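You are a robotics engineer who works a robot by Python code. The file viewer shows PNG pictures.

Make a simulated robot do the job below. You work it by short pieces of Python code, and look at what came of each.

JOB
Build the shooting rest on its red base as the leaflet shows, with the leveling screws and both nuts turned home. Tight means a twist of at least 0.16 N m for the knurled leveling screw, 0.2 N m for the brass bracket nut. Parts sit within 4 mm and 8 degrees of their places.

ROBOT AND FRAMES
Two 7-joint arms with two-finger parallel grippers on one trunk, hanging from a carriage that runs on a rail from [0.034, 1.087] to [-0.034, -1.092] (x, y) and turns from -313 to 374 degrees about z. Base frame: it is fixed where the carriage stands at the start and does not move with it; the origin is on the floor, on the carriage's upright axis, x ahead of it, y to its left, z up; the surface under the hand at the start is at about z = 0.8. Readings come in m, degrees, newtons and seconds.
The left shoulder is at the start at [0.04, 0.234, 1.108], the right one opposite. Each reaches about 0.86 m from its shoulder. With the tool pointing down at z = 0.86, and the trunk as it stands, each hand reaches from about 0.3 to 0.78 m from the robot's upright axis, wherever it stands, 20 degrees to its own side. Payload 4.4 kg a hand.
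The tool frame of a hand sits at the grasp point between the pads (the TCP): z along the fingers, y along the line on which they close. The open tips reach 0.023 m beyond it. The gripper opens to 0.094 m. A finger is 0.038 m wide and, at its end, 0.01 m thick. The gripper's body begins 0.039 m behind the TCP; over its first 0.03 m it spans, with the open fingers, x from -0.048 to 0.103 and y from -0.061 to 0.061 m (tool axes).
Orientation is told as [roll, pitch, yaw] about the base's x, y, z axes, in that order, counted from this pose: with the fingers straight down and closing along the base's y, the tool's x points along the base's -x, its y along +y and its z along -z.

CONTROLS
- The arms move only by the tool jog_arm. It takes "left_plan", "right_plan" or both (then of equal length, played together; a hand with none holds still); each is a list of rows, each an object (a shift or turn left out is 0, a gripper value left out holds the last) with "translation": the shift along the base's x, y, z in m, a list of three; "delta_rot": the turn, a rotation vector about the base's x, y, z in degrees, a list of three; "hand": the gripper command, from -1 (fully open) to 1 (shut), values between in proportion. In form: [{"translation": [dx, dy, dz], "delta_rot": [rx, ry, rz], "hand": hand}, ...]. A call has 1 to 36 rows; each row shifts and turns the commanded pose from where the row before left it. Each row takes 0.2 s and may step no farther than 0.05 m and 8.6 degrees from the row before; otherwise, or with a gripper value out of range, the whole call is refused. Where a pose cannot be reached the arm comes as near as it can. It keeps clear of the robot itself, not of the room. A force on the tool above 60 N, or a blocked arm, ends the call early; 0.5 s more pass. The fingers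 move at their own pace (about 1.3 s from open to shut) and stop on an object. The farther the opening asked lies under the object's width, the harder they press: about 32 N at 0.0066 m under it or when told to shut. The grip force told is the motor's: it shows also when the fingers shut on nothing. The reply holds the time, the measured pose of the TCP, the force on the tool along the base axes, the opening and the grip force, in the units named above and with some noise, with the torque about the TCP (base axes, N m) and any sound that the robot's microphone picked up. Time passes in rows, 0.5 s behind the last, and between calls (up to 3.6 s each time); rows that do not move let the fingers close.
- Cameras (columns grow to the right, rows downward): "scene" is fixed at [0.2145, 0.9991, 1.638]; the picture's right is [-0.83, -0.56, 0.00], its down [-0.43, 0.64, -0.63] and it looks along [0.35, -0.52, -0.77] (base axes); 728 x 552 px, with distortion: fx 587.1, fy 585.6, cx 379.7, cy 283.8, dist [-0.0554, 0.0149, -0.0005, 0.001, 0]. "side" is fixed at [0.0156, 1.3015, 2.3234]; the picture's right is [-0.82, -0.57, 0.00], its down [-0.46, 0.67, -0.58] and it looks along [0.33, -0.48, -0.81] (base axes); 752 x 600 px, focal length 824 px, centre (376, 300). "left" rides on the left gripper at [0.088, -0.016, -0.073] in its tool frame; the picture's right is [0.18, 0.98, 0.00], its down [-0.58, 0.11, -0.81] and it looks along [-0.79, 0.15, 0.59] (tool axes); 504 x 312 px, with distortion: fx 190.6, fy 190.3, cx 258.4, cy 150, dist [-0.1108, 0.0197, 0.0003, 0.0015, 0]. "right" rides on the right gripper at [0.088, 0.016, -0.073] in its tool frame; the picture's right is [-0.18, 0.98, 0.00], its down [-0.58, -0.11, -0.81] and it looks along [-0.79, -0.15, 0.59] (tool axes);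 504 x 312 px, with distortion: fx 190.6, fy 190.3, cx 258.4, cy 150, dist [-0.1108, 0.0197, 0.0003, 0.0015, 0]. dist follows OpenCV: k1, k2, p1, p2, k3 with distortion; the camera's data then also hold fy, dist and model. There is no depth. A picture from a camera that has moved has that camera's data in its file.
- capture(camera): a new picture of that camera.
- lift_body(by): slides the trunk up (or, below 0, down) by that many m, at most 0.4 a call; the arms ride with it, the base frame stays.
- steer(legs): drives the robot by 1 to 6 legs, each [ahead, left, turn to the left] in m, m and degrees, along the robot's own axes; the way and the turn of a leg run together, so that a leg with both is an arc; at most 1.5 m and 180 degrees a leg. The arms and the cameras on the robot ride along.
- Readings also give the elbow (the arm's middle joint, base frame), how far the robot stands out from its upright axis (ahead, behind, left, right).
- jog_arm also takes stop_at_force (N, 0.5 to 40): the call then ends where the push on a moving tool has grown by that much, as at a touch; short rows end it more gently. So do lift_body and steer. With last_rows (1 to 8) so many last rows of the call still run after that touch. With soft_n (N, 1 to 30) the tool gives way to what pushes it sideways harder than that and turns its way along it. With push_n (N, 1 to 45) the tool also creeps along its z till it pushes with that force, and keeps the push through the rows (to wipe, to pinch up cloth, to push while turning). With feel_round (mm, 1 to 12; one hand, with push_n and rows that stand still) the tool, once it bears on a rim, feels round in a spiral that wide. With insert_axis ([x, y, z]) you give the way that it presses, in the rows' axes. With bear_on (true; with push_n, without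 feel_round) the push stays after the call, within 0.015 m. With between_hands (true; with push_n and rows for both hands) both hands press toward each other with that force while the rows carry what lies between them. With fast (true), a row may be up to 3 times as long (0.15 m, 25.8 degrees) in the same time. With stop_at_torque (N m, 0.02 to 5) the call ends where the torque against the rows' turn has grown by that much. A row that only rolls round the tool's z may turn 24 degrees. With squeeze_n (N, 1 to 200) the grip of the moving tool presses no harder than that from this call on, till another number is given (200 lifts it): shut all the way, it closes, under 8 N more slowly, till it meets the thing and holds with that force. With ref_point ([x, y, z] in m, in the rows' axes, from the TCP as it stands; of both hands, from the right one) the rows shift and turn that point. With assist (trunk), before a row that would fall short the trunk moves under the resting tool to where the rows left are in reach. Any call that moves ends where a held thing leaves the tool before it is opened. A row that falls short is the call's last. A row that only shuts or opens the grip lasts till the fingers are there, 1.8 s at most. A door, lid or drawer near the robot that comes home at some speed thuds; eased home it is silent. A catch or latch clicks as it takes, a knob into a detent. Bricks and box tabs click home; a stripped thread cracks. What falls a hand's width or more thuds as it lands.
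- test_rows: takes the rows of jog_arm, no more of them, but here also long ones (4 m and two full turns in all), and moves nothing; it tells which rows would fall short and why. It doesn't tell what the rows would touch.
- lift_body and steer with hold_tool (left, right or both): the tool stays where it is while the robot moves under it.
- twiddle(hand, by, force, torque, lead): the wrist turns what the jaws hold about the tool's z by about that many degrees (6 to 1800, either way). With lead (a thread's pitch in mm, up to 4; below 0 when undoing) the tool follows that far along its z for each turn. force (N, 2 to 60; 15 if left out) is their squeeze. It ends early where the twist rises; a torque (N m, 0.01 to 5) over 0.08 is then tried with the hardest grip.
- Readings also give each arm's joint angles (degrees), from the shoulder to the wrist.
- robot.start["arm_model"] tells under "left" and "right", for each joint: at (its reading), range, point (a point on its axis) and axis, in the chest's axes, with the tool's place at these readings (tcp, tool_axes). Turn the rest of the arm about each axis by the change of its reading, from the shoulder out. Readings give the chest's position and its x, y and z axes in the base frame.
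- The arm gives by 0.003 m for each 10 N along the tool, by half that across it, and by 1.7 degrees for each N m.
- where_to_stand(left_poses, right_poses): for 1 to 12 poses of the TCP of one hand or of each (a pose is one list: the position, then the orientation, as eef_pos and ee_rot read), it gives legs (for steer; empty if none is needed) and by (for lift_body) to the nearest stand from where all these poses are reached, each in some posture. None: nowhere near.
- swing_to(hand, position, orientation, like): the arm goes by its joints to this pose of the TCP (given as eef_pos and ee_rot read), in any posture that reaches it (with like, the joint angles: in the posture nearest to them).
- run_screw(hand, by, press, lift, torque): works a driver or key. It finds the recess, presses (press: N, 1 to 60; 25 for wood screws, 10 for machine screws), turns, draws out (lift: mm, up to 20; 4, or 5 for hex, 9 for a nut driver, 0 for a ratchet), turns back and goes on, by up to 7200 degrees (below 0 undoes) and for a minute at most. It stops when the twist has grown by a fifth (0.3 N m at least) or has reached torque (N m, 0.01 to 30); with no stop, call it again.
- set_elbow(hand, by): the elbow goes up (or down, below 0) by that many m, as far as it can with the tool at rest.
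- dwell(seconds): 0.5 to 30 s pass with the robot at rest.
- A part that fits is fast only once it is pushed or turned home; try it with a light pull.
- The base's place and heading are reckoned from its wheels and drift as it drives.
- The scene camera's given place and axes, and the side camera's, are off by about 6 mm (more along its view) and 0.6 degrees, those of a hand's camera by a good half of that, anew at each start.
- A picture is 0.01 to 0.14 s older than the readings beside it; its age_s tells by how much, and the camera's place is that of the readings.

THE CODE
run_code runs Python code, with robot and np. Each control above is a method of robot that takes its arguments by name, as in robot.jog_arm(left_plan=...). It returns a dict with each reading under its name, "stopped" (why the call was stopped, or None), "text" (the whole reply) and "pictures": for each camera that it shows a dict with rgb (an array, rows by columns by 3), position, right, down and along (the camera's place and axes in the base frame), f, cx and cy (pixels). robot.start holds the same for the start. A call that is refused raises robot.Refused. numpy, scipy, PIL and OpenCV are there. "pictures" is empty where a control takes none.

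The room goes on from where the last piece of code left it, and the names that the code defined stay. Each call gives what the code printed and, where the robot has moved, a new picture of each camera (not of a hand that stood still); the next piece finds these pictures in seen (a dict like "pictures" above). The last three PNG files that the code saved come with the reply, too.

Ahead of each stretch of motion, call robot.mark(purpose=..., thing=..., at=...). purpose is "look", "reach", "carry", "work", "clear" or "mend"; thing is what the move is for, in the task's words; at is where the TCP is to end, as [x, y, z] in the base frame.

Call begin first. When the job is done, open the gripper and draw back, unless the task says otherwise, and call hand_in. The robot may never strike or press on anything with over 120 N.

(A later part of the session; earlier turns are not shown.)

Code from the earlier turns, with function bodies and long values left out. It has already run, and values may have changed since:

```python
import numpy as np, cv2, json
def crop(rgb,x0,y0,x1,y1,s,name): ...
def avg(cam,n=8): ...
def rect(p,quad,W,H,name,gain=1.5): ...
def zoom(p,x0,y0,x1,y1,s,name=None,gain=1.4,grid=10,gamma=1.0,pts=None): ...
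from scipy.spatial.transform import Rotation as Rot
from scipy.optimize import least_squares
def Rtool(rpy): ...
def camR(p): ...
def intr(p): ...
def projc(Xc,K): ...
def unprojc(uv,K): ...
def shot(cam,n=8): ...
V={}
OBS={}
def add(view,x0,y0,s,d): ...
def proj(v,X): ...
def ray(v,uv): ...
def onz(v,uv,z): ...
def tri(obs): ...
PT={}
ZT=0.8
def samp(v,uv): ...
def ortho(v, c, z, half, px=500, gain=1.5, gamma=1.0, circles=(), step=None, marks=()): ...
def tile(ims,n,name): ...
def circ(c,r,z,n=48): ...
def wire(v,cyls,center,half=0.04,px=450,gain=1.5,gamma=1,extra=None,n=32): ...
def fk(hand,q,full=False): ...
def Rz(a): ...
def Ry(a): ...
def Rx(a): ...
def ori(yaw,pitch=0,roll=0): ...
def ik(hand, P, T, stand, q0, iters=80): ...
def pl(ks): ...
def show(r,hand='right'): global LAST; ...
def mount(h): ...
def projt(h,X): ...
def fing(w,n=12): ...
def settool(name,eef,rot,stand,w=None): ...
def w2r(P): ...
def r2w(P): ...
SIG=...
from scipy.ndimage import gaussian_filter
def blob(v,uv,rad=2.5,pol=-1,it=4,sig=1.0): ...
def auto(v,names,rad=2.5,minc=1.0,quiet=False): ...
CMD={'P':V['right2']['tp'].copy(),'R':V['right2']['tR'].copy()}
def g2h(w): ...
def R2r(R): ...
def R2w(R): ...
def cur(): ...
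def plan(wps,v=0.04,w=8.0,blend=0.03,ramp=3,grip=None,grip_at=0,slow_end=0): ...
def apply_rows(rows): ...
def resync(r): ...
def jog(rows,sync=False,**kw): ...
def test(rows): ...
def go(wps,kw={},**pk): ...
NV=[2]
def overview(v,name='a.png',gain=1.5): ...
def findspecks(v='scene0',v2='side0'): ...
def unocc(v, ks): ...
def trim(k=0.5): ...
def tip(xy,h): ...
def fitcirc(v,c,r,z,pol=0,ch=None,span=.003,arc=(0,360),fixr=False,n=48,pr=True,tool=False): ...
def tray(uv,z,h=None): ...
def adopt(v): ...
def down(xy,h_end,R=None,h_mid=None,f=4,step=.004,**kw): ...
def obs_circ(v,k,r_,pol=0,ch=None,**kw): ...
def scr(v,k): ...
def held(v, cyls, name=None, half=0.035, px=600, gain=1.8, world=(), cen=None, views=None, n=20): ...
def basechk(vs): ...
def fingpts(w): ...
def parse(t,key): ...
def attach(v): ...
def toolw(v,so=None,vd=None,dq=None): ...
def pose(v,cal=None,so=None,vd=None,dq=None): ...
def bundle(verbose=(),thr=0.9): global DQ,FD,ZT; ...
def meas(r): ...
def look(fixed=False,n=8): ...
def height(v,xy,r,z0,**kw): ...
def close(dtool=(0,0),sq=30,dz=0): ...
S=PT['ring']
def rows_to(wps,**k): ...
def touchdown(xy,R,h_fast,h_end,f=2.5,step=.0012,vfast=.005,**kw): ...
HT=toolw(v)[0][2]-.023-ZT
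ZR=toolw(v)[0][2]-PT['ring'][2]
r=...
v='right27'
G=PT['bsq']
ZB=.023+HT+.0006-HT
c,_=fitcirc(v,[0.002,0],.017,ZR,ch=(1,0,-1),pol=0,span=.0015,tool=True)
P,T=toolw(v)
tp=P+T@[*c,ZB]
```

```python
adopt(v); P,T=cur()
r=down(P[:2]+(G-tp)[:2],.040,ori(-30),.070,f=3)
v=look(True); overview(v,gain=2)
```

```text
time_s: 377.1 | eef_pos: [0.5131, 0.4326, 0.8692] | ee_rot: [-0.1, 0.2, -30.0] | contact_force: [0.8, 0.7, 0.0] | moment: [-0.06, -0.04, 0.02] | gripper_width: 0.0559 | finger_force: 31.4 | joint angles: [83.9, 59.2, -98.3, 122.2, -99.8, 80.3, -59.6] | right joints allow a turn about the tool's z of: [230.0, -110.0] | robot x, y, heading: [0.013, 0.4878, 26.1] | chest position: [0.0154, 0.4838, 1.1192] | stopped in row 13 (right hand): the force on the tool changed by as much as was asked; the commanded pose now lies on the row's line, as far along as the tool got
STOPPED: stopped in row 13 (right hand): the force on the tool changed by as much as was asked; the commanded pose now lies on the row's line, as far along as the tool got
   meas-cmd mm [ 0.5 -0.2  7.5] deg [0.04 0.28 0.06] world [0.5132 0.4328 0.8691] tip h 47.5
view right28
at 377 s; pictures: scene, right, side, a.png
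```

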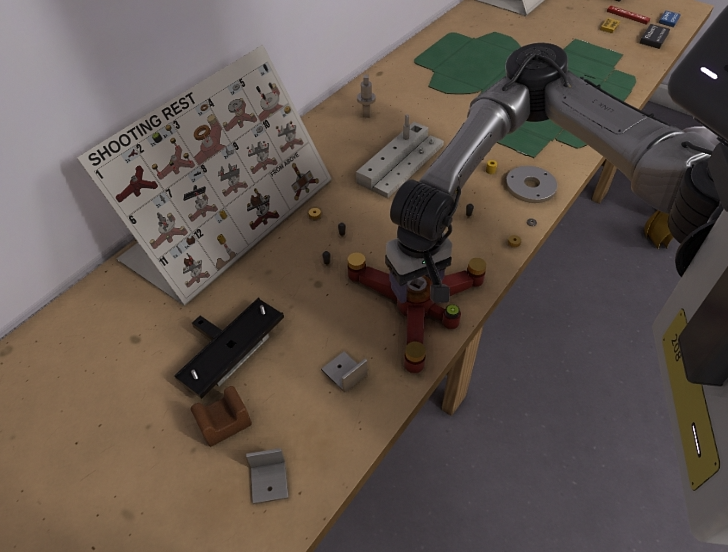

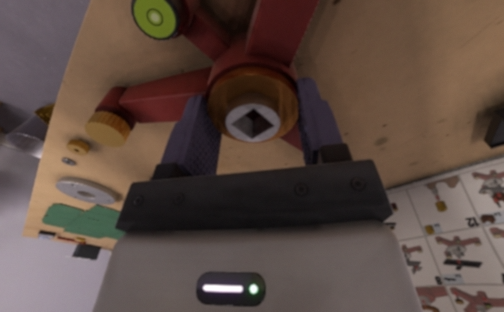

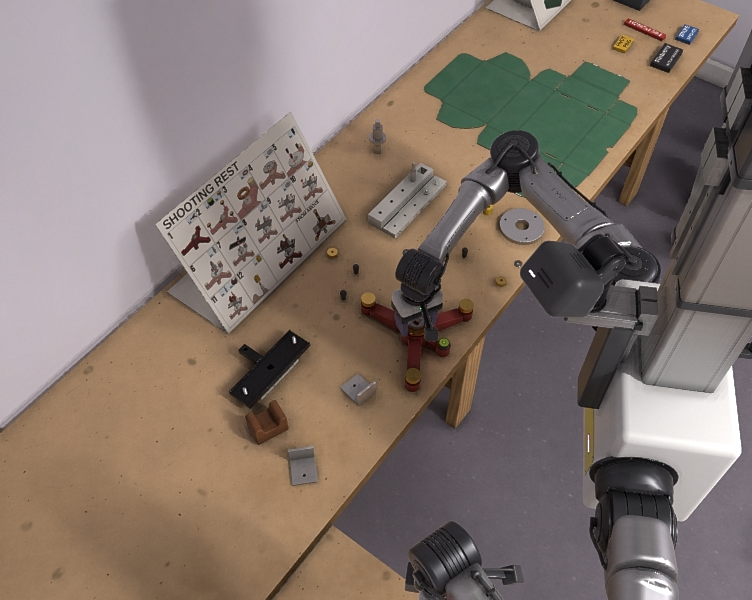

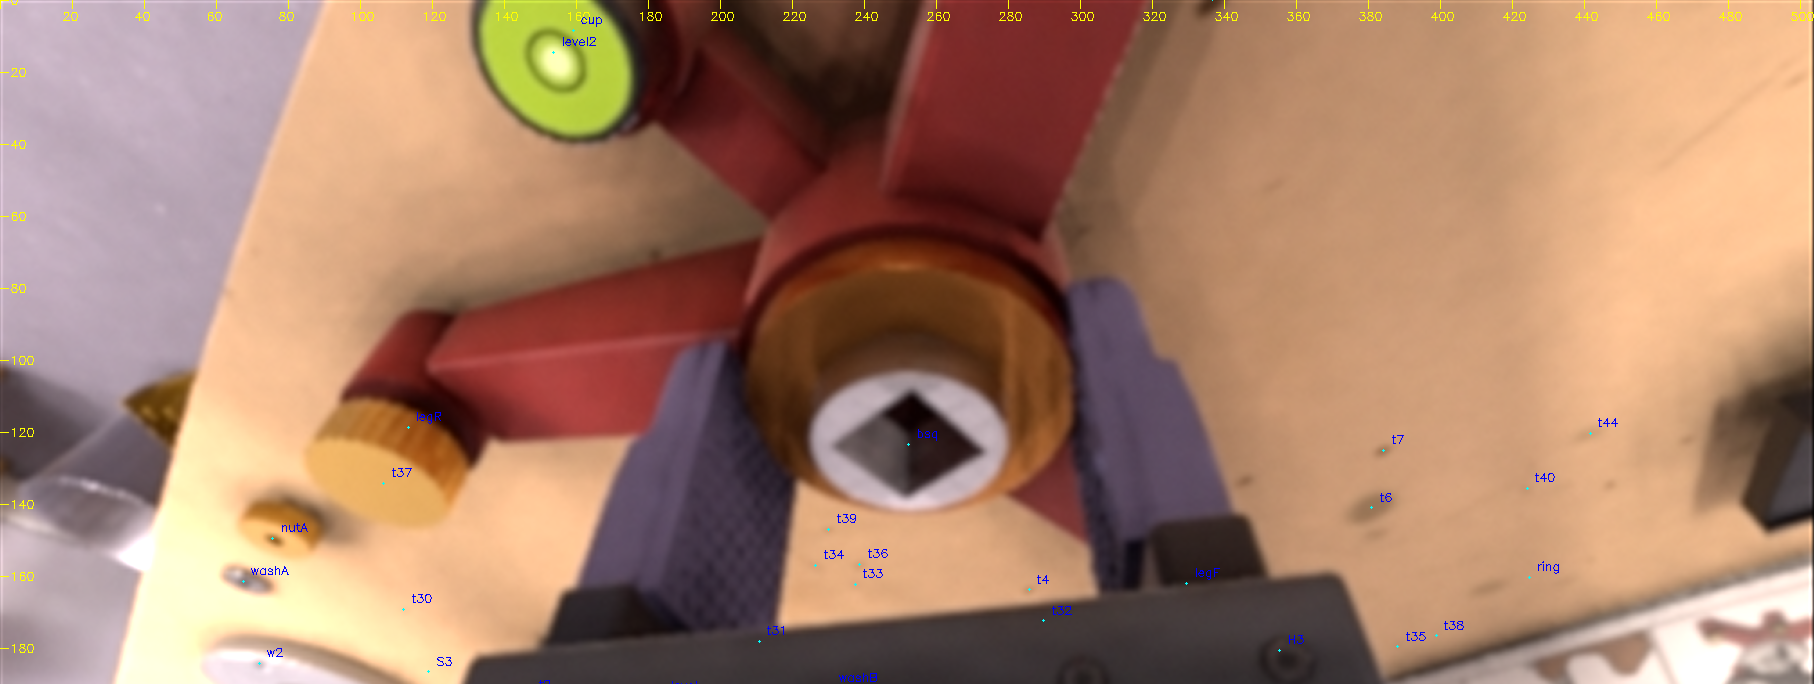

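```python
v='right28'; auto(v,['t7','t44','t4','t30','t39','t32'],2.5,1); add(v,0,0,3.6,dict(t6=(1369,507),nutA=(274,539),washA=(247,578),w2=(259,663),level2=(555,60)))
obs_circ(v,'bsq',.0168,pol=-1,span=.002); SIG['level2']=.8
bundle(['bsq'])
cs=np.array([onz(v,np.array(p)/3.6,PT['bsq'][2]) for p in[(911,390),(985,451),(907,496),(832,445)]]); print(cs.mean(0),[ (round(np.linalg.norm(cs[i]-cs[i-1])*1e3,1),round(np.degrees(np.arctan2(*(cs[i]-cs[i-1])[[1,0]])),1)) for i in range(4)])
robot.mark(purpose='work',thing='bronze ring',at=tip(G,.047).tolist())
r=jog([{}]*4,push_n=8)
robot.mark(purpose='clear',thing='bronze ring',at=tip(G,.09).tolist())
r=jog([{'hand':g2h(.072),'translation':[0,0,.0025]}]); resync(r)
def wheelpose(c,yaw,hcorner,rad=.0352):
    T=ori(yaw,45); a=np.radians(yaw+90); cw=np.array([c[0]+rad*np.cos(a),c[1]+rad*np.sin(a),ZT+hcorner]); return (cw-T@np.array([-.0188,0,.0235]),T)
W=PT['wc']; print(wheelpose(W,-160,.005),wheelpose(G,-110.4,.06))
P,T=cur()
def rows_long(wps):
    out=[];P,R=CMD['P'],CMD['R']
    for p,r_ in wps:
        p=w2r(p);r_=R2r(r_); out.append({'translation':(p-P).tolist(),'delta_rot':np.degrees(Rot.from_matrix(r_@R.T).as_rotvec()).tolist()});P,R=p,r_
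    return out
test(rows_long([(tip(P,.11),T),wheelpose(W,-160,.10),wheelpose(W,-160,.005),wheelpose(W,-160,.10),wheelpose(G,-110.4,.10),wheelpose(G,-110.4,.06)]))
st=np.array([.0153,.4836,1.115,26.1])
for pp in[wheelpose(W,-160,.005),wheelpose(G,-110.4,.06)]: print(ik('right',pp[0],pp[1],st,LAST['right_joint angles']))
```

```text
right28 t7(5.4,0.4) t44(2.4,1.1) t4(2.1,0.2) t30(1.2,0.5) t39(2.0,0.3)
right28 circle [0.5114 0.4331] r 16.52 mad 0.09
  res right28 washA [-0.82  1.02]
ZT 0.7987 cost 252.7 camR [3.1 2.2 2.4] [-0.07  0.2   0.18] DQ [-0.01 -0.02  0.   -0.01  0.04 -0.03  0.01]
stand [ 0.2 -0.6] 0.07 last view d right28 [-0.6  0.5  0.1] [ 0.   -0.06  0.02]
bsq [0.5107 0.4337 0.8614] h=62.7
[0.5107198  0.43369022 0.86142161] [(np.float64(18.1), np.float64(91.0)), (np.float64(18.3), np.float64(1.5)), (np.float64(18.0), np.float64(-89.4)), (np.float64(18.2), np.float64(-178.1))]
time_s: 378.0 | eef_pos: [0.5131, 0.4327, 0.8692] | ee_rot: [-0.1, 0.2, -30.1] | contact_force: [-1.8, -0.4, 7.9] | mean force: [-1.58, -0.72, 5.31] | moment: [-0.04, 0.06, -0.02] | gripper_width: 0.0559 | finger_force: 31.8 | joint angles: [83.9, 59.1, -98.3, 122.2, -99.8, 80.3, -59.6] | right joints allow a turn about the tool's z of: [230.0, -110.0] | robot x, y, heading: [0.013, 0.4878, 26.1] | chest position: [0.0155, 0.4836, 1.1193]
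   meas-cmd mm [0.  0.1 0. ] deg [-0.   -0.01 -0.1 ] world [0.5132 0.4329 0.8691] tip h 47.4
time_s: 378.9 | eef_pos: [0.5121, 0.4325, 0.869] | ee_rot: [0.0, 0.1, -29.9] | contact_force: [0.1, 0.7, 0.0] | moment: [0.0, -0.07, -0.02] | gripper_width: 0.0718 | finger_force: 0.0 | joint angles: [83.9, 59.2, -98.2, 122.1, -99.7, 80.3, -59.8] | right joints allow a turn about the tool's z of: [230.0, -110.0] | robot x, y, heading: [0.013, 0.4878, 26.1] | chest position: [0.0154, 0.4838, 1.1192]
   meas-cmd mm [-1.  -0.2 -2.7] deg [ 0.04 -0.14  0.2 ] world [0.5122 0.4327 0.8689] tip h 47.2
(array([ 0.48322997, -0.01418193,  0.83359086]), array([[ 0.66446302,  0.34202014,  0.66446302],
       [ 0.24184476, -0.93969262,  0.24184476],
       [ 0.70710678,  0.        , -0.70710678]])) (array([0.54246104, 0.41828842, 0.88859086]), array([[ 0.24647766,  0.93728199,  0.24647766],
       [ 0.66275845, -0.34857205,  0.66275845],
       [ 0.70710678,  0.        , -0.70710678]]))
test: 6 every row is in reach
(array([  74.38929117,  125.60328431, -115.51460637,  112.69036393,
        -61.03566268,    7.96199687,  -40.09679842]), np.float64(3.8559277963506344e-16), np.float64(8.120514265303922e-14), array([ 0.12350684, -0.08167801,  1.15452482]))
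(array([  59.25484021,   78.43236694,  -77.18167927,  127.89152755,
       -113.58826442,   35.56165846,   11.26461435]), np.float64(3.925231146709438e-16), np.float64(2.928502238088683e-14), array([0.39722411, 0.00803064, 1.06728699]))
at 379 s; pictures: scene, right, side
```

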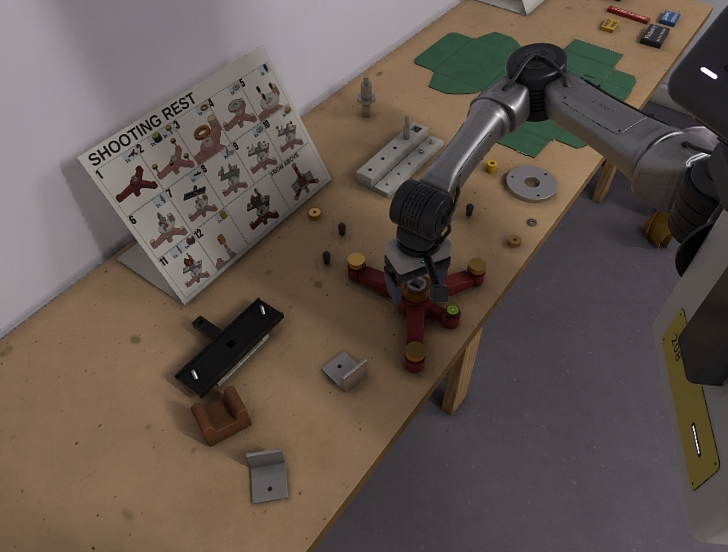

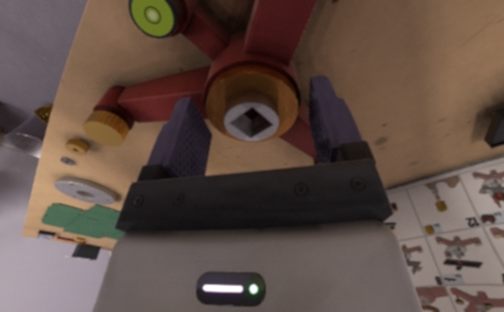

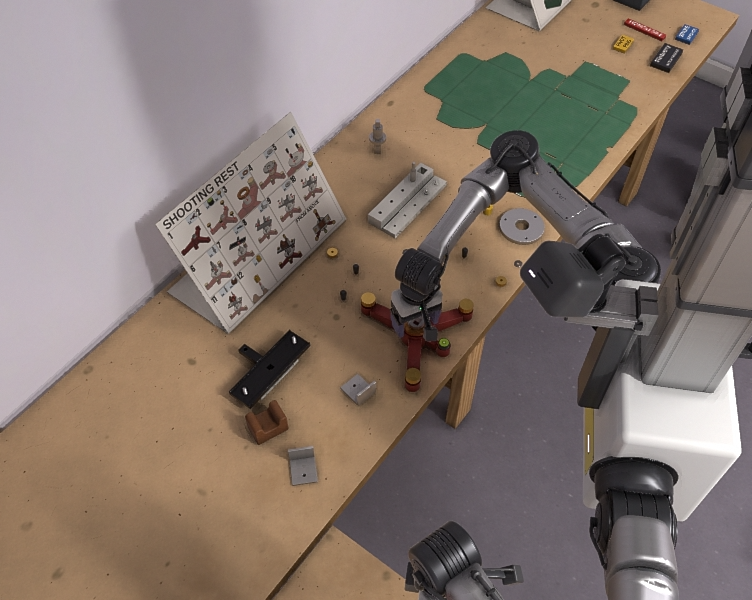

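```python
for y in[-190,-140,-125,-110,-95]:
    o=[]
    for pp in[wheelpose(W,y,.005),wheelpose(G,y+49.6,.06)]:
        q,e,a,el=ik('right',pp[0],pp[1],st,LAST['right_joint angles']); o.append((q.round(0).tolist(),round(e,3),el.round(2).tolist()))
    print(y,o)
print([np.degrees(np.arctan2(*(PT[k]-W)[[1,0]])).round(1) for k in('w1','w2','w3')],[np.linalg.norm((PT[k]-W)[:2]).round(4) for k in('w1','w2','w3')])
print([np.degrees(np.arctan2(*(PT[k]-G)[[1,0]])).round(1) for k in('legF','legL','legR')])
fitcirc('right19',W,.054,W[2],pol=-1,span=.002); fitcirc('right19',W,.017,W[2],pol=1,span=.002);fitcirc('scene1',W,.054,W[2],pol=-1,ch=(-1,0,1),span=.002)
```

```text
-190 [([103.0, 139.0, -123.0, 124.0, -144.0, 39.0, 46.0], np.float64(0.0), [0.05, -0.06, 1.04]), ([50.0, 77.0, -70.0, 138.0, -149.0, 56.0, 61.0], np.float64(0.0), [0.4, 0.01, 1.05])]
-140 [([80.0, 123.0, -116.0, 104.0, -37.0, 28.0, -78.0], np.float64(0.0), [0.14, -0.08, 1.13]), ([63.0, 75.0, -78.0, 120.0, -82.0, 39.0, -30.0], np.float64(0.0), [0.41, 0.02, 1.06])]
-125 [([78.0, 119.0, -114.0, 98.0, -29.0, 40.0, -94.0], np.float64(0.0), [0.17, -0.08, 1.14]), ([64.0, 71.0, -78.0, 114.0, -69.0, 48.0, -51.0], np.float64(0.0), [0.43, 0.04, 1.06])]
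-110 [([72.0, 113.0, -111.0, 93.0, -25.0, 50.0, -106.0], np.float64(0.0), [0.2, -0.08, 1.14]), ([66.0, 67.0, -78.0, 108.0, -61.0, 59.0, -67.0], np.float64(0.0), [0.45, 0.06, 1.05])]
-95 [([65.0, 108.0, -105.0, 88.0, -25.0, 60.0, -116.0], np.float64(0.0), [0.24, -0.07, 1.14]), ([69.0, 62.0, -80.0, 103.0, -57.0, 69.0, -79.0], np.float64(0.0), [0.46, 0.09, 1.05])]
[np.float64(11.4), np.float64(131.6), np.float64(-109.0)] [np.float64(0.0427), np.float64(0.0431), np.float64(0.043)]
[np.float64(1.0), np.float64(121.1), np.float64(-119.1)]
right19 circle [0.4744 0.0201] r 53.66 mad 0.16
right19 circle [0.4741 0.0201] r 16.59 mad 0.11
scene1 circle [0.4746 0.0198] r 53.80 mad 0.20
at 379 s; pictures: none, as the robot has not moved
```

```python
YW=-125; YG=YW+49.6
P,T=cur(); W=PT['wc']
robot.mark(purpose='reach',thing='hand wheel',at=wheelpose(W,YW,.005)[0].tolist())
rows=plan([(tip(P,.115),T),wheelpose(W,YW,.11),wheelpose(W,YW,.035)],blend=.035,grip=.05,grip_at=.25,slow_end=1)
test(rows); r=jog(rows); v=look(True); overview(v); print('elbow',r['right_elbow'])
```

```text
test: 20 every row is in reach
time_s: 383.1 | eef_pos: [0.5025, -0.0022, 0.862] | ee_rot: [0.0, 44.9, -125.1] | contact_force: [0.3, -0.1, 0.4] | moment: [-0.02, -0.02, 0.04] | gripper_width: 0.0498 | finger_force: 0.0 | joint angles: [100.1, 126.4, -114.0, 100.4, -55.0, 53.6, -72.4] | right joints allow a turn about the tool's z of: [330.0, -110.0] | robot x, y, heading: [0.013, 0.4878, 26.1] | chest position: [0.0147, 0.4842, 1.1106]
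   meas-cmd mm [ 2.2  0.7 -1.5] deg [-0.05  0.06 -0.06] world [ 0.5034 -0.0021  0.8621] tip h 40.4
view right29
elbow [0.1215, -0.0794, 1.0609]
at 383 s; pictures: scene, right, side, a.png
```

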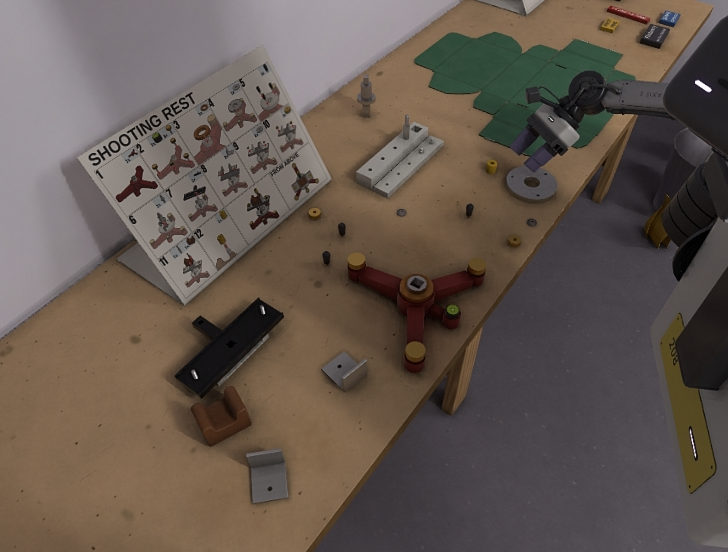

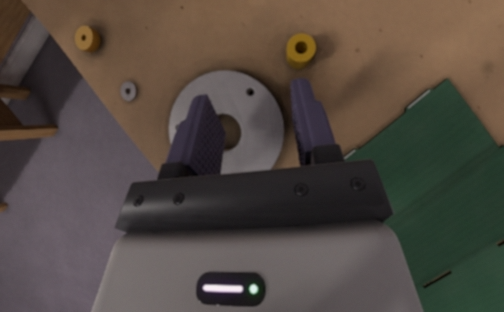

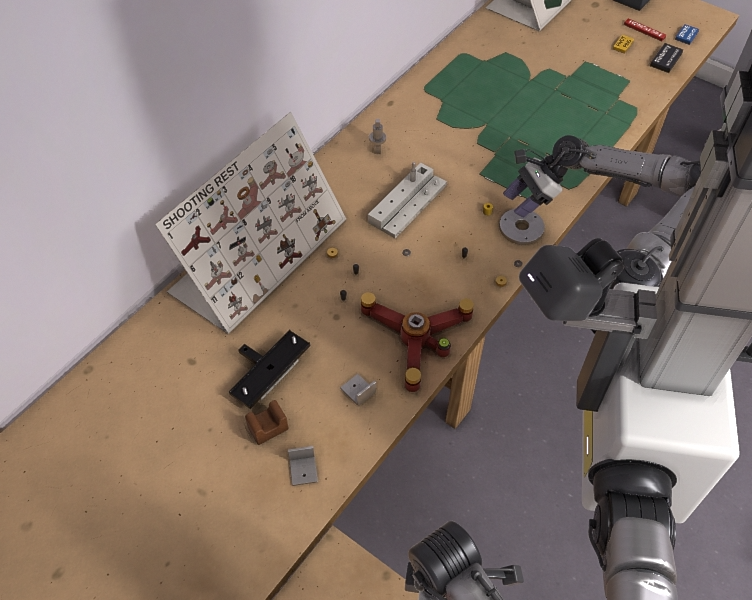

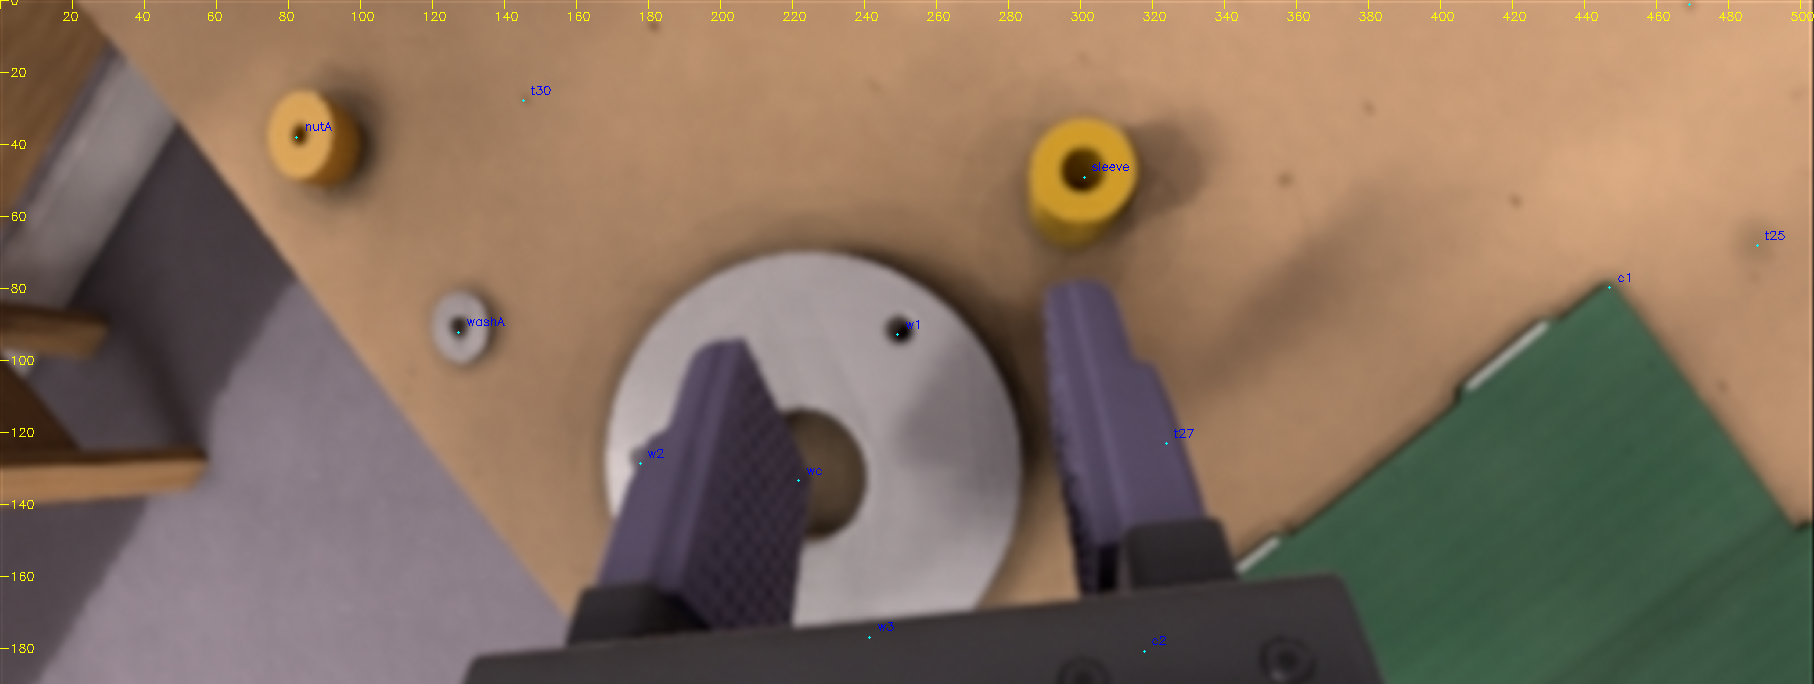

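```python
v='right29'; auto(v,['t30'],3,1); add(v,0,0,3.6,dict(c1=(1610,281)))
obs_circ(v,'nutA',.003,pol=1,span=.002); obs_circ(v,'washA',.003,pol=1,span=.002); obs_circ(v,'w1',.003,pol=1,span=.002); obs_circ(v,'sleeve',.004,pol=1,span=.0025); obs_circ(v,'wc',.017,pol=1,span=.002,arc=(-110,50),fixr=True); SIG['wc']=.4
bundle(['wc','sleeve','nutA','washA']); adopt(v); W=PT['wc']
HW=W[2]-ZT
rows=plan([wheelpose(W,YW,.02),wheelpose(W,YW,HW-.0072)],v=.004,blend=.004,ramp=1)
r=jog(rows,stop_at_force=3); v=look(True); overview(v)
P,T=toolw(v); cw=P+T@[-.0188,0,.0235]; print('corner h',cw[2]-ZT,'rel',Rz(-YW)@(cw-W))
```

```text
right29 t30(2.8,0.9)
right29 circle [0.4322 0.1949] r 2.53 mad 0.07
right29 circle [0.4268 0.1232] r 2.75 mad 0.07
right29 circle [0.5172 0.0292] r 2.91 mad 0.07
right29 circle [0.5689 0.0246] r 4.53 mad 0.04
right29 circle [0.475  0.0207] r 17.00 mad 0.10
  res right28 washA [-0.84  1.06]
ZT 0.7990 cost 261.7 camR [3.1 2.5 2.2] [-0.07  0.2   0.17] DQ [-0.02 -0.01  0.01 -0.02  0.05 -0.03 -0.  ]
stand [ 0.  -0.6] 0.06 last view d right29 [-0.6 -0.4  0.4] [ 0.1   0.05 -0.03]
nutA [0.4309 0.1954 0.8105] h=11.5
sleeve [0.5678 0.0237 0.8208] h=21.8
washA [0.4256 0.1225 0.8013] h=2.3
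wc [0.4742 0.0201 0.8108] h=11.8
time_s: 385.1 | eef_pos: [0.5009, -0.002, 0.8334] | ee_rot: [-0.1, 44.9, -125.1] | contact_force: [-0.9, 0.5, 0.6] | moment: [0.02, -0.04, -0.04] | gripper_width: 0.0498 | finger_force: 0.1 | joint angles: [102.0, 125.7, -119.2, 98.7, -54.4, 51.2, -75.4] | right joints allow a turn about the tool's z of: [330.0, -110.0] | robot x, y, heading: [0.013, 0.4878, 26.1] | chest position: [0.0147, 0.4842, 1.1106]
   meas-cmd mm [ 0.5  0.7 -0. ] deg [-0.02  0.11 -0.  ] world [ 0.5016 -0.0021  0.8335] tip h 11.5
view right30
corner h 0.0044541639712113446 rel [ 2.80892604e-05  3.58200260e-02 -7.36612923e-03]
at 385 s; pictures: scene, right, side, a.png
```

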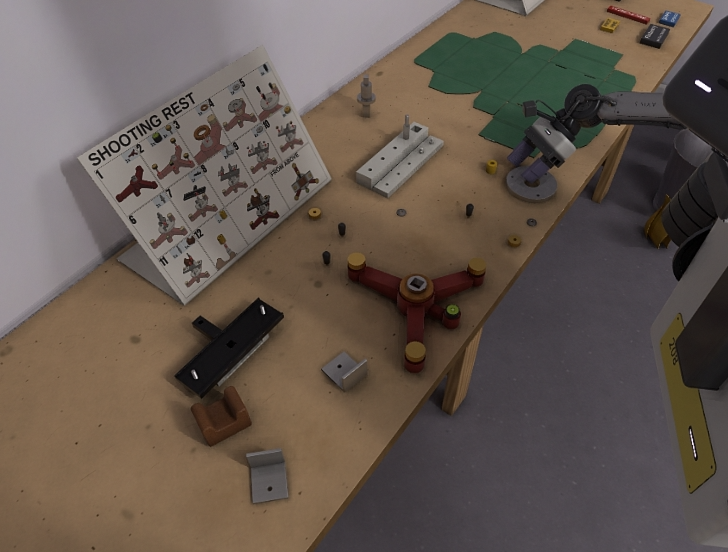

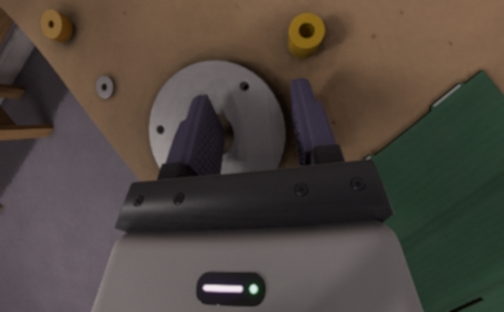

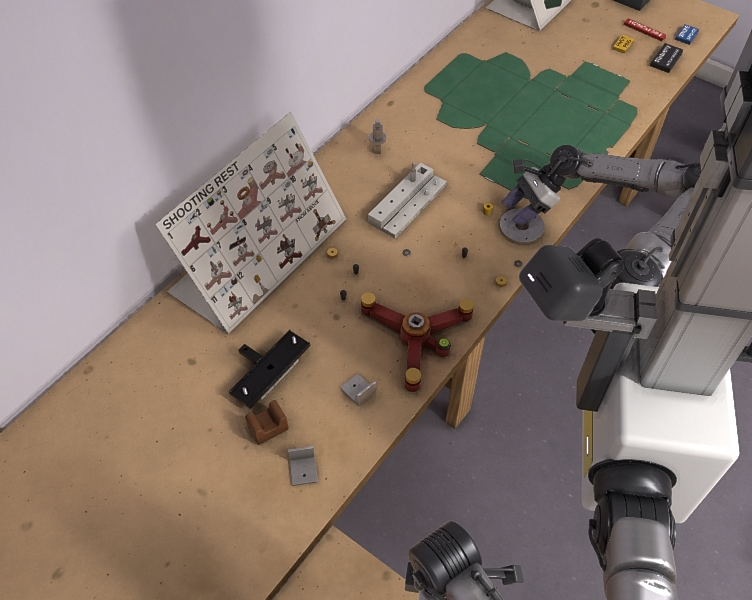

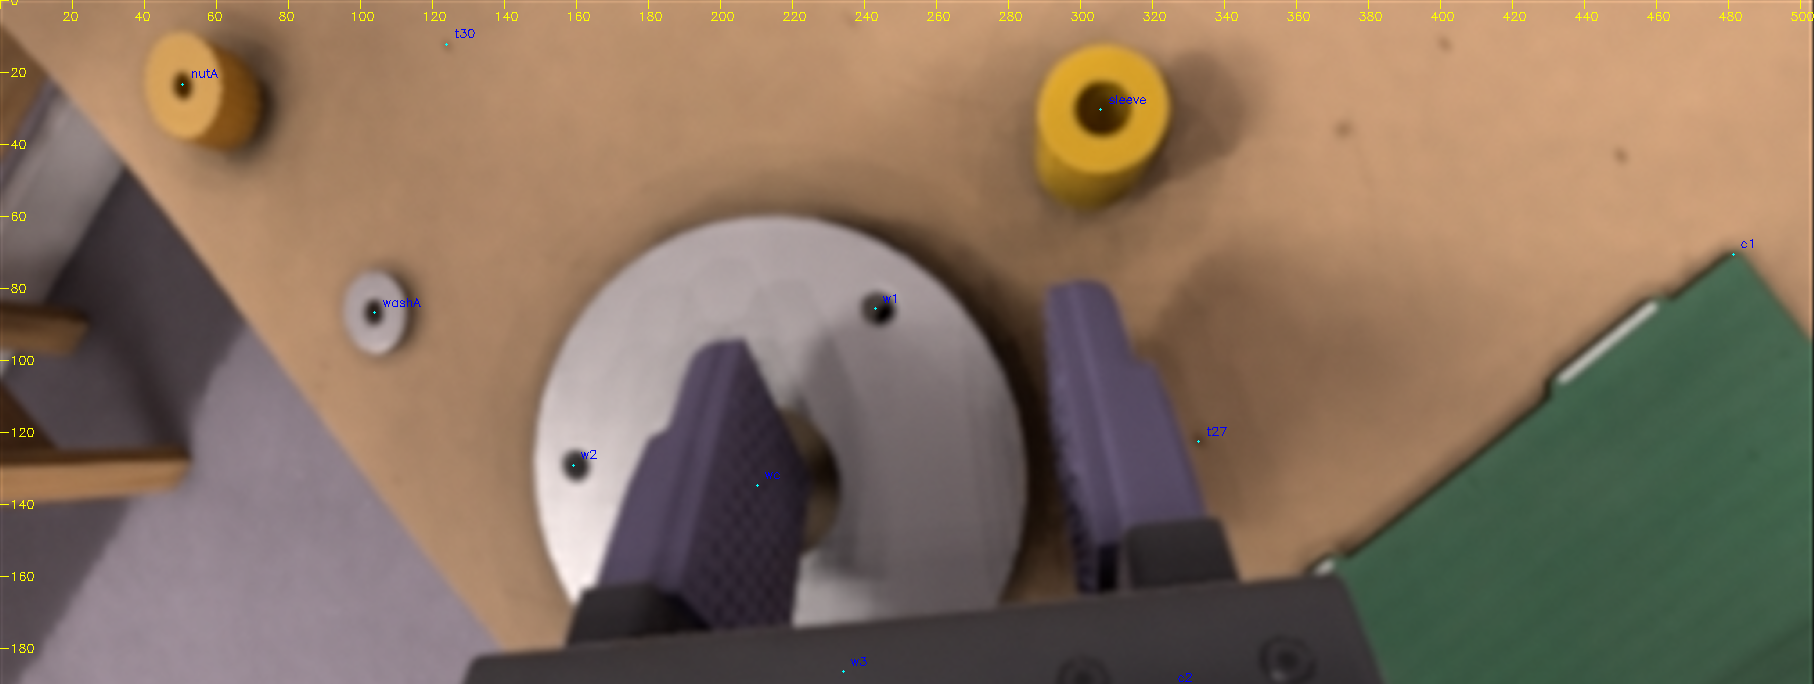

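```python
v='right30'
for k,r_ in(('nutA',.003),('washA',.003),('w1',.003),('w2',.003),('sleeve',.0045)): obs_circ(v,k,r_,pol=1,span=.002)
auto(v,['t30','t27'],2.5,1); bundle(); adopt(v)
r=jog([{'hand':1.0},{},{}],squeeze_n=200); va=look()
robot.mark(purpose='carry',thing='hand wheel',at=wheelpose(G,YG,.063)[0].tolist())
if r['right_gripper_width']>.03:
    r=jog([{'translation':[0,0,d]} for d in(.002,.003,.004,.003)]+[{}]*3); v=look(True)
    tile([zoom(V[x],135,45,320,180,4.5,None,1.6) for x in('right30',va,v)]+[zoom(V['scene%d'%NV[0]],480,120,590,215,7,None,1.8)],2,'a.png')
```

```text
right30 circle [0.4306 0.1952] r 2.75 mad 0.04
right30 circle [0.4255 0.1226] r 2.81 mad 0.07
right30 circle [0.5165 0.0283] r 3.07 mad 0.08
right30 circle [0.4461 0.0517] r 3.19 mad 0.04
right30 circle [0.5682 0.0236] r 4.68 mad 0.04
right30 t30(3.5,0.4) t27(4.1,0.5)
  res right28 washA [-0.86  1.09]
ZT 0.7989 cost 264.7 camR [3.1 2.5 2.2] [-0.07  0.21  0.18] DQ [-0.02 -0.01  0.01 -0.02  0.04 -0.04 -0.01]
stand [ 0.1 -0.4] 0.06 last view d right30 [-0.3  0.2  0.1] [-0.01 -0.01 -0.1 ]
time_s: 386.5 | eef_pos: [0.5004, -0.0037, 0.8359] | ee_rot: [-0.3, 45.0, -125.3] | contact_force: [-1.7, 2.0, 5.4] | mean force: [-0.7, 0.57, 3.33] | moment: [0.02, 0.09, -0.01] | gripper_width: 0.0361 | finger_force: 31.4 | joint angles: [102.0, 125.7, -119.0, 98.6, -54.2, 51.3, -75.3] | right joints allow a turn about the tool's z of: [330.0, -110.0] | robot x, y, heading: [0.013, 0.4878, 26.1] | chest position: [0.0148, 0.484, 1.1107]
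   meas-cmd mm [-0.3 -0.8  2.5] deg [ 0.2   0.1  -0.06] world [ 0.5011 -0.0038  0.8359] tip h 14.0
view right31
time_s: 388.0 | eef_pos: [0.5002, -0.0014, 0.8457] | ee_rot: [0.1, 45.0, -125.2] | contact_force: [0.5, -0.8, -2.9] | mean force: [-0.39, -0.11, -2.38] | moment: [-0.04, -0.07, -0.04] | gripper_width: 0.036 | finger_force: 31.3 | joint angles: [100.7, 126.0, -116.9, 99.7, -54.4, 51.7, -74.2] | right joints allow a turn about the tool's z of: [330.0, -110.0] | robot x, y, heading: [0.013, 0.4878, 26.1] | chest position: [0.0146, 0.4843, 1.1106]
   meas-cmd mm [-0.5  1.5  0.3] deg [ 0.04 -0.13 -0.25] world [ 0.5009 -0.0015  0.8457] tip h 23.8
view right32
at 388 s; pictures: scene, right, side, a.png
```

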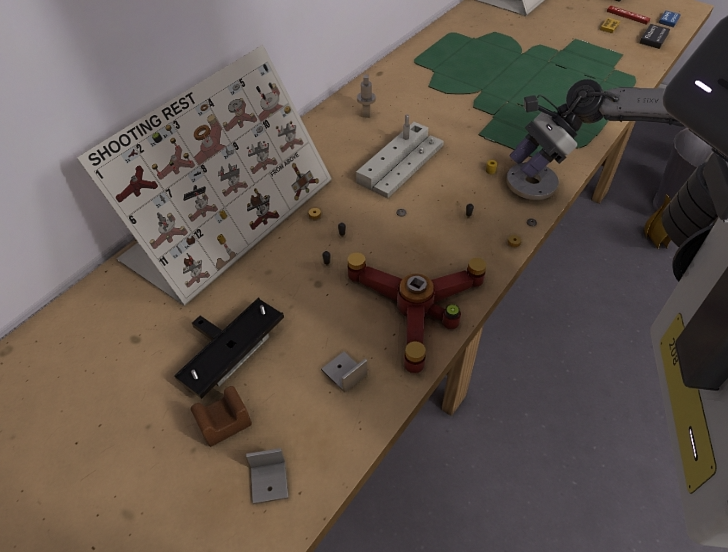

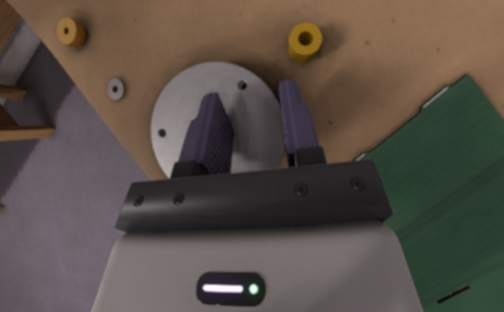

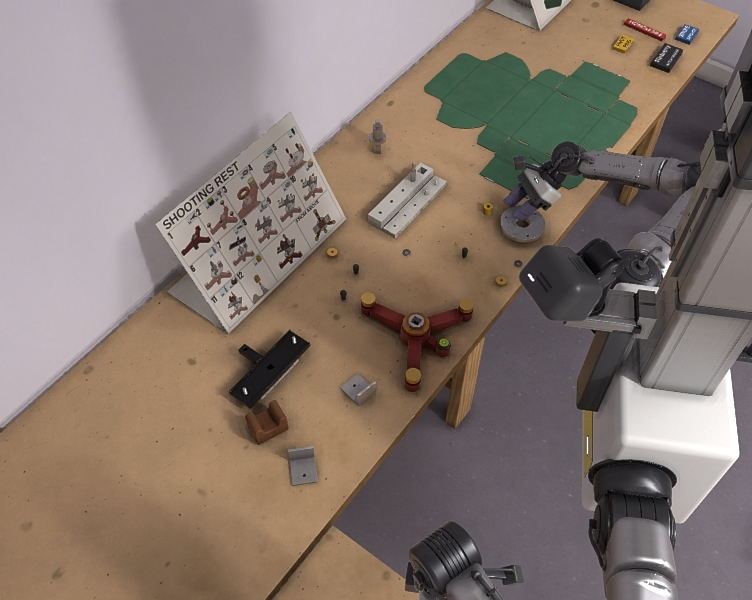

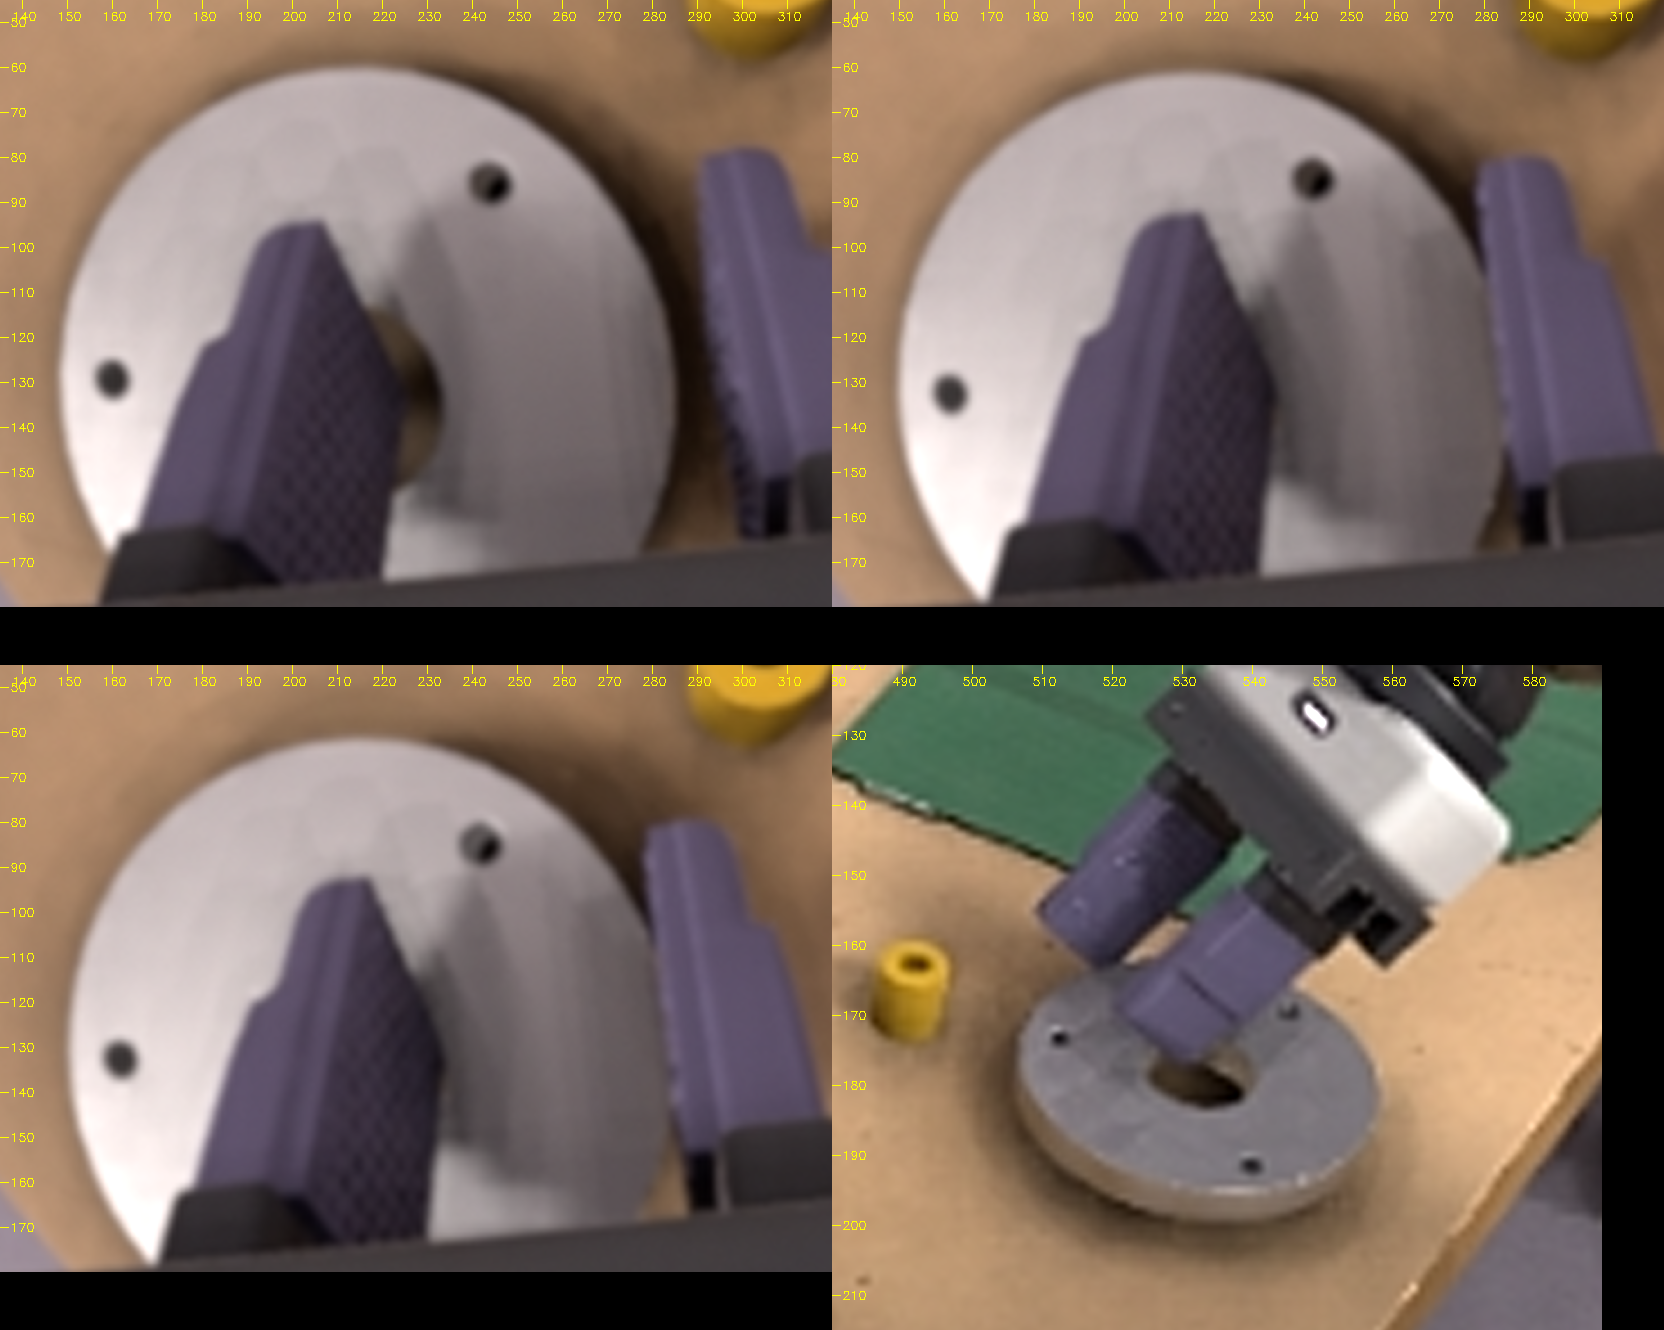

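```python
def wheelfit(views,c0,ang0,hints=None,pr=True):
    # pose: centre of top face, rotvec tilt, angle
    x=np.r_[c0,0,0,np.radians(ang0)]
    def Rw(x): return Rot.from_rotvec([x[3],x[4],0]).as_matrix()@Rz(np.degrees(x[5]))
    hl=np.array([[.043*np.cos(a),.043*np.sin(a),0] for a in np.radians([0,120,240])])
    for it in range(3):
        obs=[];edges=[]
        for vv,idx,arc in views:
            for i in idx:
                X=x[:3]+Rw(x)@hl[i]; C,R=pose(vv); s=max(1,.003*V[vv]['K'][0]/((X-C)@R)[2]*.6); o,top,d=blob(vv,proj(vv,X),4 if it==0 else 3,sig=s); obs.append((vv,i,o))
            if arc:
                for a in np.radians(np.arange(arc[0],arc[1],6)):
                    t=np.linspace(-.002,.002,41); u=np.array([np.cos(a),np.sin(a),0]); uv=proj(vv,x[:3]+np.outer(.0537+t,Rw(x)@u)); I=samp(vv,uv)@np.array([-.5,.2,1.]); g=-np.gradient(gaussian_filter(I,2)); j=g[3:-3].argmax()+3; edges.append((vv,uv[j]))
        def f(x):
            r=[(proj(vv,x[:3]+Rw(x)@hl[i])-o)/.25 for vv,i,o in obs]; n=Rw(x)[:,2]
            for vv,uv in edges:
                C,d=ray(vv,uv); p=C+d*((x[:3]-C)@n)/(d@n); r.append([(np.linalg.norm(p-x[:3])-.0537)/.0005])
            return np.concatenate(r)
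        s=least_squares(f,x,loss='soft_l1',x_scale=[.001]*3+[.01]*3); x=s.x
    if pr: print('wheel c',x[:3].round(4),'h %.1f'%((x[2]-ZT)*1e3),'tilt',np.degrees(x[3:5]).round(2),'ang %.1f'%np.degrees(x[5]),'cost %.1f'%s.cost)
    return x[:3],Rw(x)
for vv in('right31','right32'):
    for k,r_ in(('nutA',.003),('washA',.003),('sleeve',.0045)): obs_circ(vv,k,r_,pol=1,span=.002,pr=False)
    auto(vv,['t30','t27'],2.5,1)
bundle()
wheelfit([('right30',[0,1],(20,140)),('scene30',[0,1],None),('side30',[0,1],None)],PT['wc'],11.3)
cw,Rw_=wheelfit([('right32',[0,1],(20,140)),('scene32',[0,1,2],None),('side32',[0,1],None)],PT['wc']+[0,0,.009],13.5)
P,T=toolw('right32'); WH=(T.T@(cw-P),T.T@Rw_); co=P+T@[-.0188,0,.0235]; print('corner in wheel frame',Rw_.T@(co-cw))
```

```text
right31 t30(3.2,0.1) t27(4.4,0.5)
right32 t30(3.3,0.8) t27(4.3,0.1)
ZT 0.7990 cost 268.6 camR [3.1 2.5 2.2] [-0.07  0.21  0.18] DQ [-0.02 -0.   -0.   -0.03  0.04 -0.04 -0.01]
stand [ 0.2 -0.4] 0.06 last view d right32 [ 0.  -0.  -0.6] [-0.04 -0.02 -0.  ]
wheel c [0.4742 0.0195 0.8103] h 11.4 tilt [ 0.61 -0.11] ang 11.2 cost 3.2
wheel c [0.4738 0.0197 0.8204] h 21.4 tilt [ 0.21 -0.47] ang 14.1 cost 2.8
corner in wheel frame [ 0.0236461  -0.0259804  -0.00516143]
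at 388 s; pictures: none, as the robot has not moved
```

```python
adopt('right32'); G=PT['bsq']
def partpose(HP,c,h,Rdes):
    T=Rdes@HP[1].T; return (np.array([c[0],c[1],ZT+h])-T@HP[0],T)
rows=plan([partpose(WH,cw,.10,Rz(14.1)),partpose(WH,G,.088,Rz(61))],v=.028,w=5,blend=.03,ramp=4,slow_end=1)
test(rows); r=jog(rows+[{},{}]); v=look(True); overview(v); print('elbow',r['right_elbow'])
```

```text
test: 22 every row is in reach
time_s: 393.3 | eef_pos: [0.5447, 0.4385, 0.9131] | ee_rot: [-0.1, 44.4, -78.7] | contact_force: [-0.7, 0.4, -2.7] | mean force: [-0.42, 0.25, -2.89] | moment: [-0.01, -0.08, -0.01] | gripper_width: 0.036 | finger_force: 30.8 | joint angles: [92.2, 72.6, -107.1, 116.3, -63.1, 41.2, -49.2] | right joints allow a turn about the tool's z of: [240.0, -120.0] | robot x, y, heading: [0.013, 0.4878, 26.1] | chest position: [0.0143, 0.484, 1.1129]
   meas-cmd mm [-0.6 -0.1  1.3] deg [-0.04 -0.11 -0.36] world [0.545  0.4386 0.913 ] tip h 91.0
view right33
elbow [0.4351, 0.0398, 1.1097]
at 393 s; pictures: scene, right, side, a.png
```

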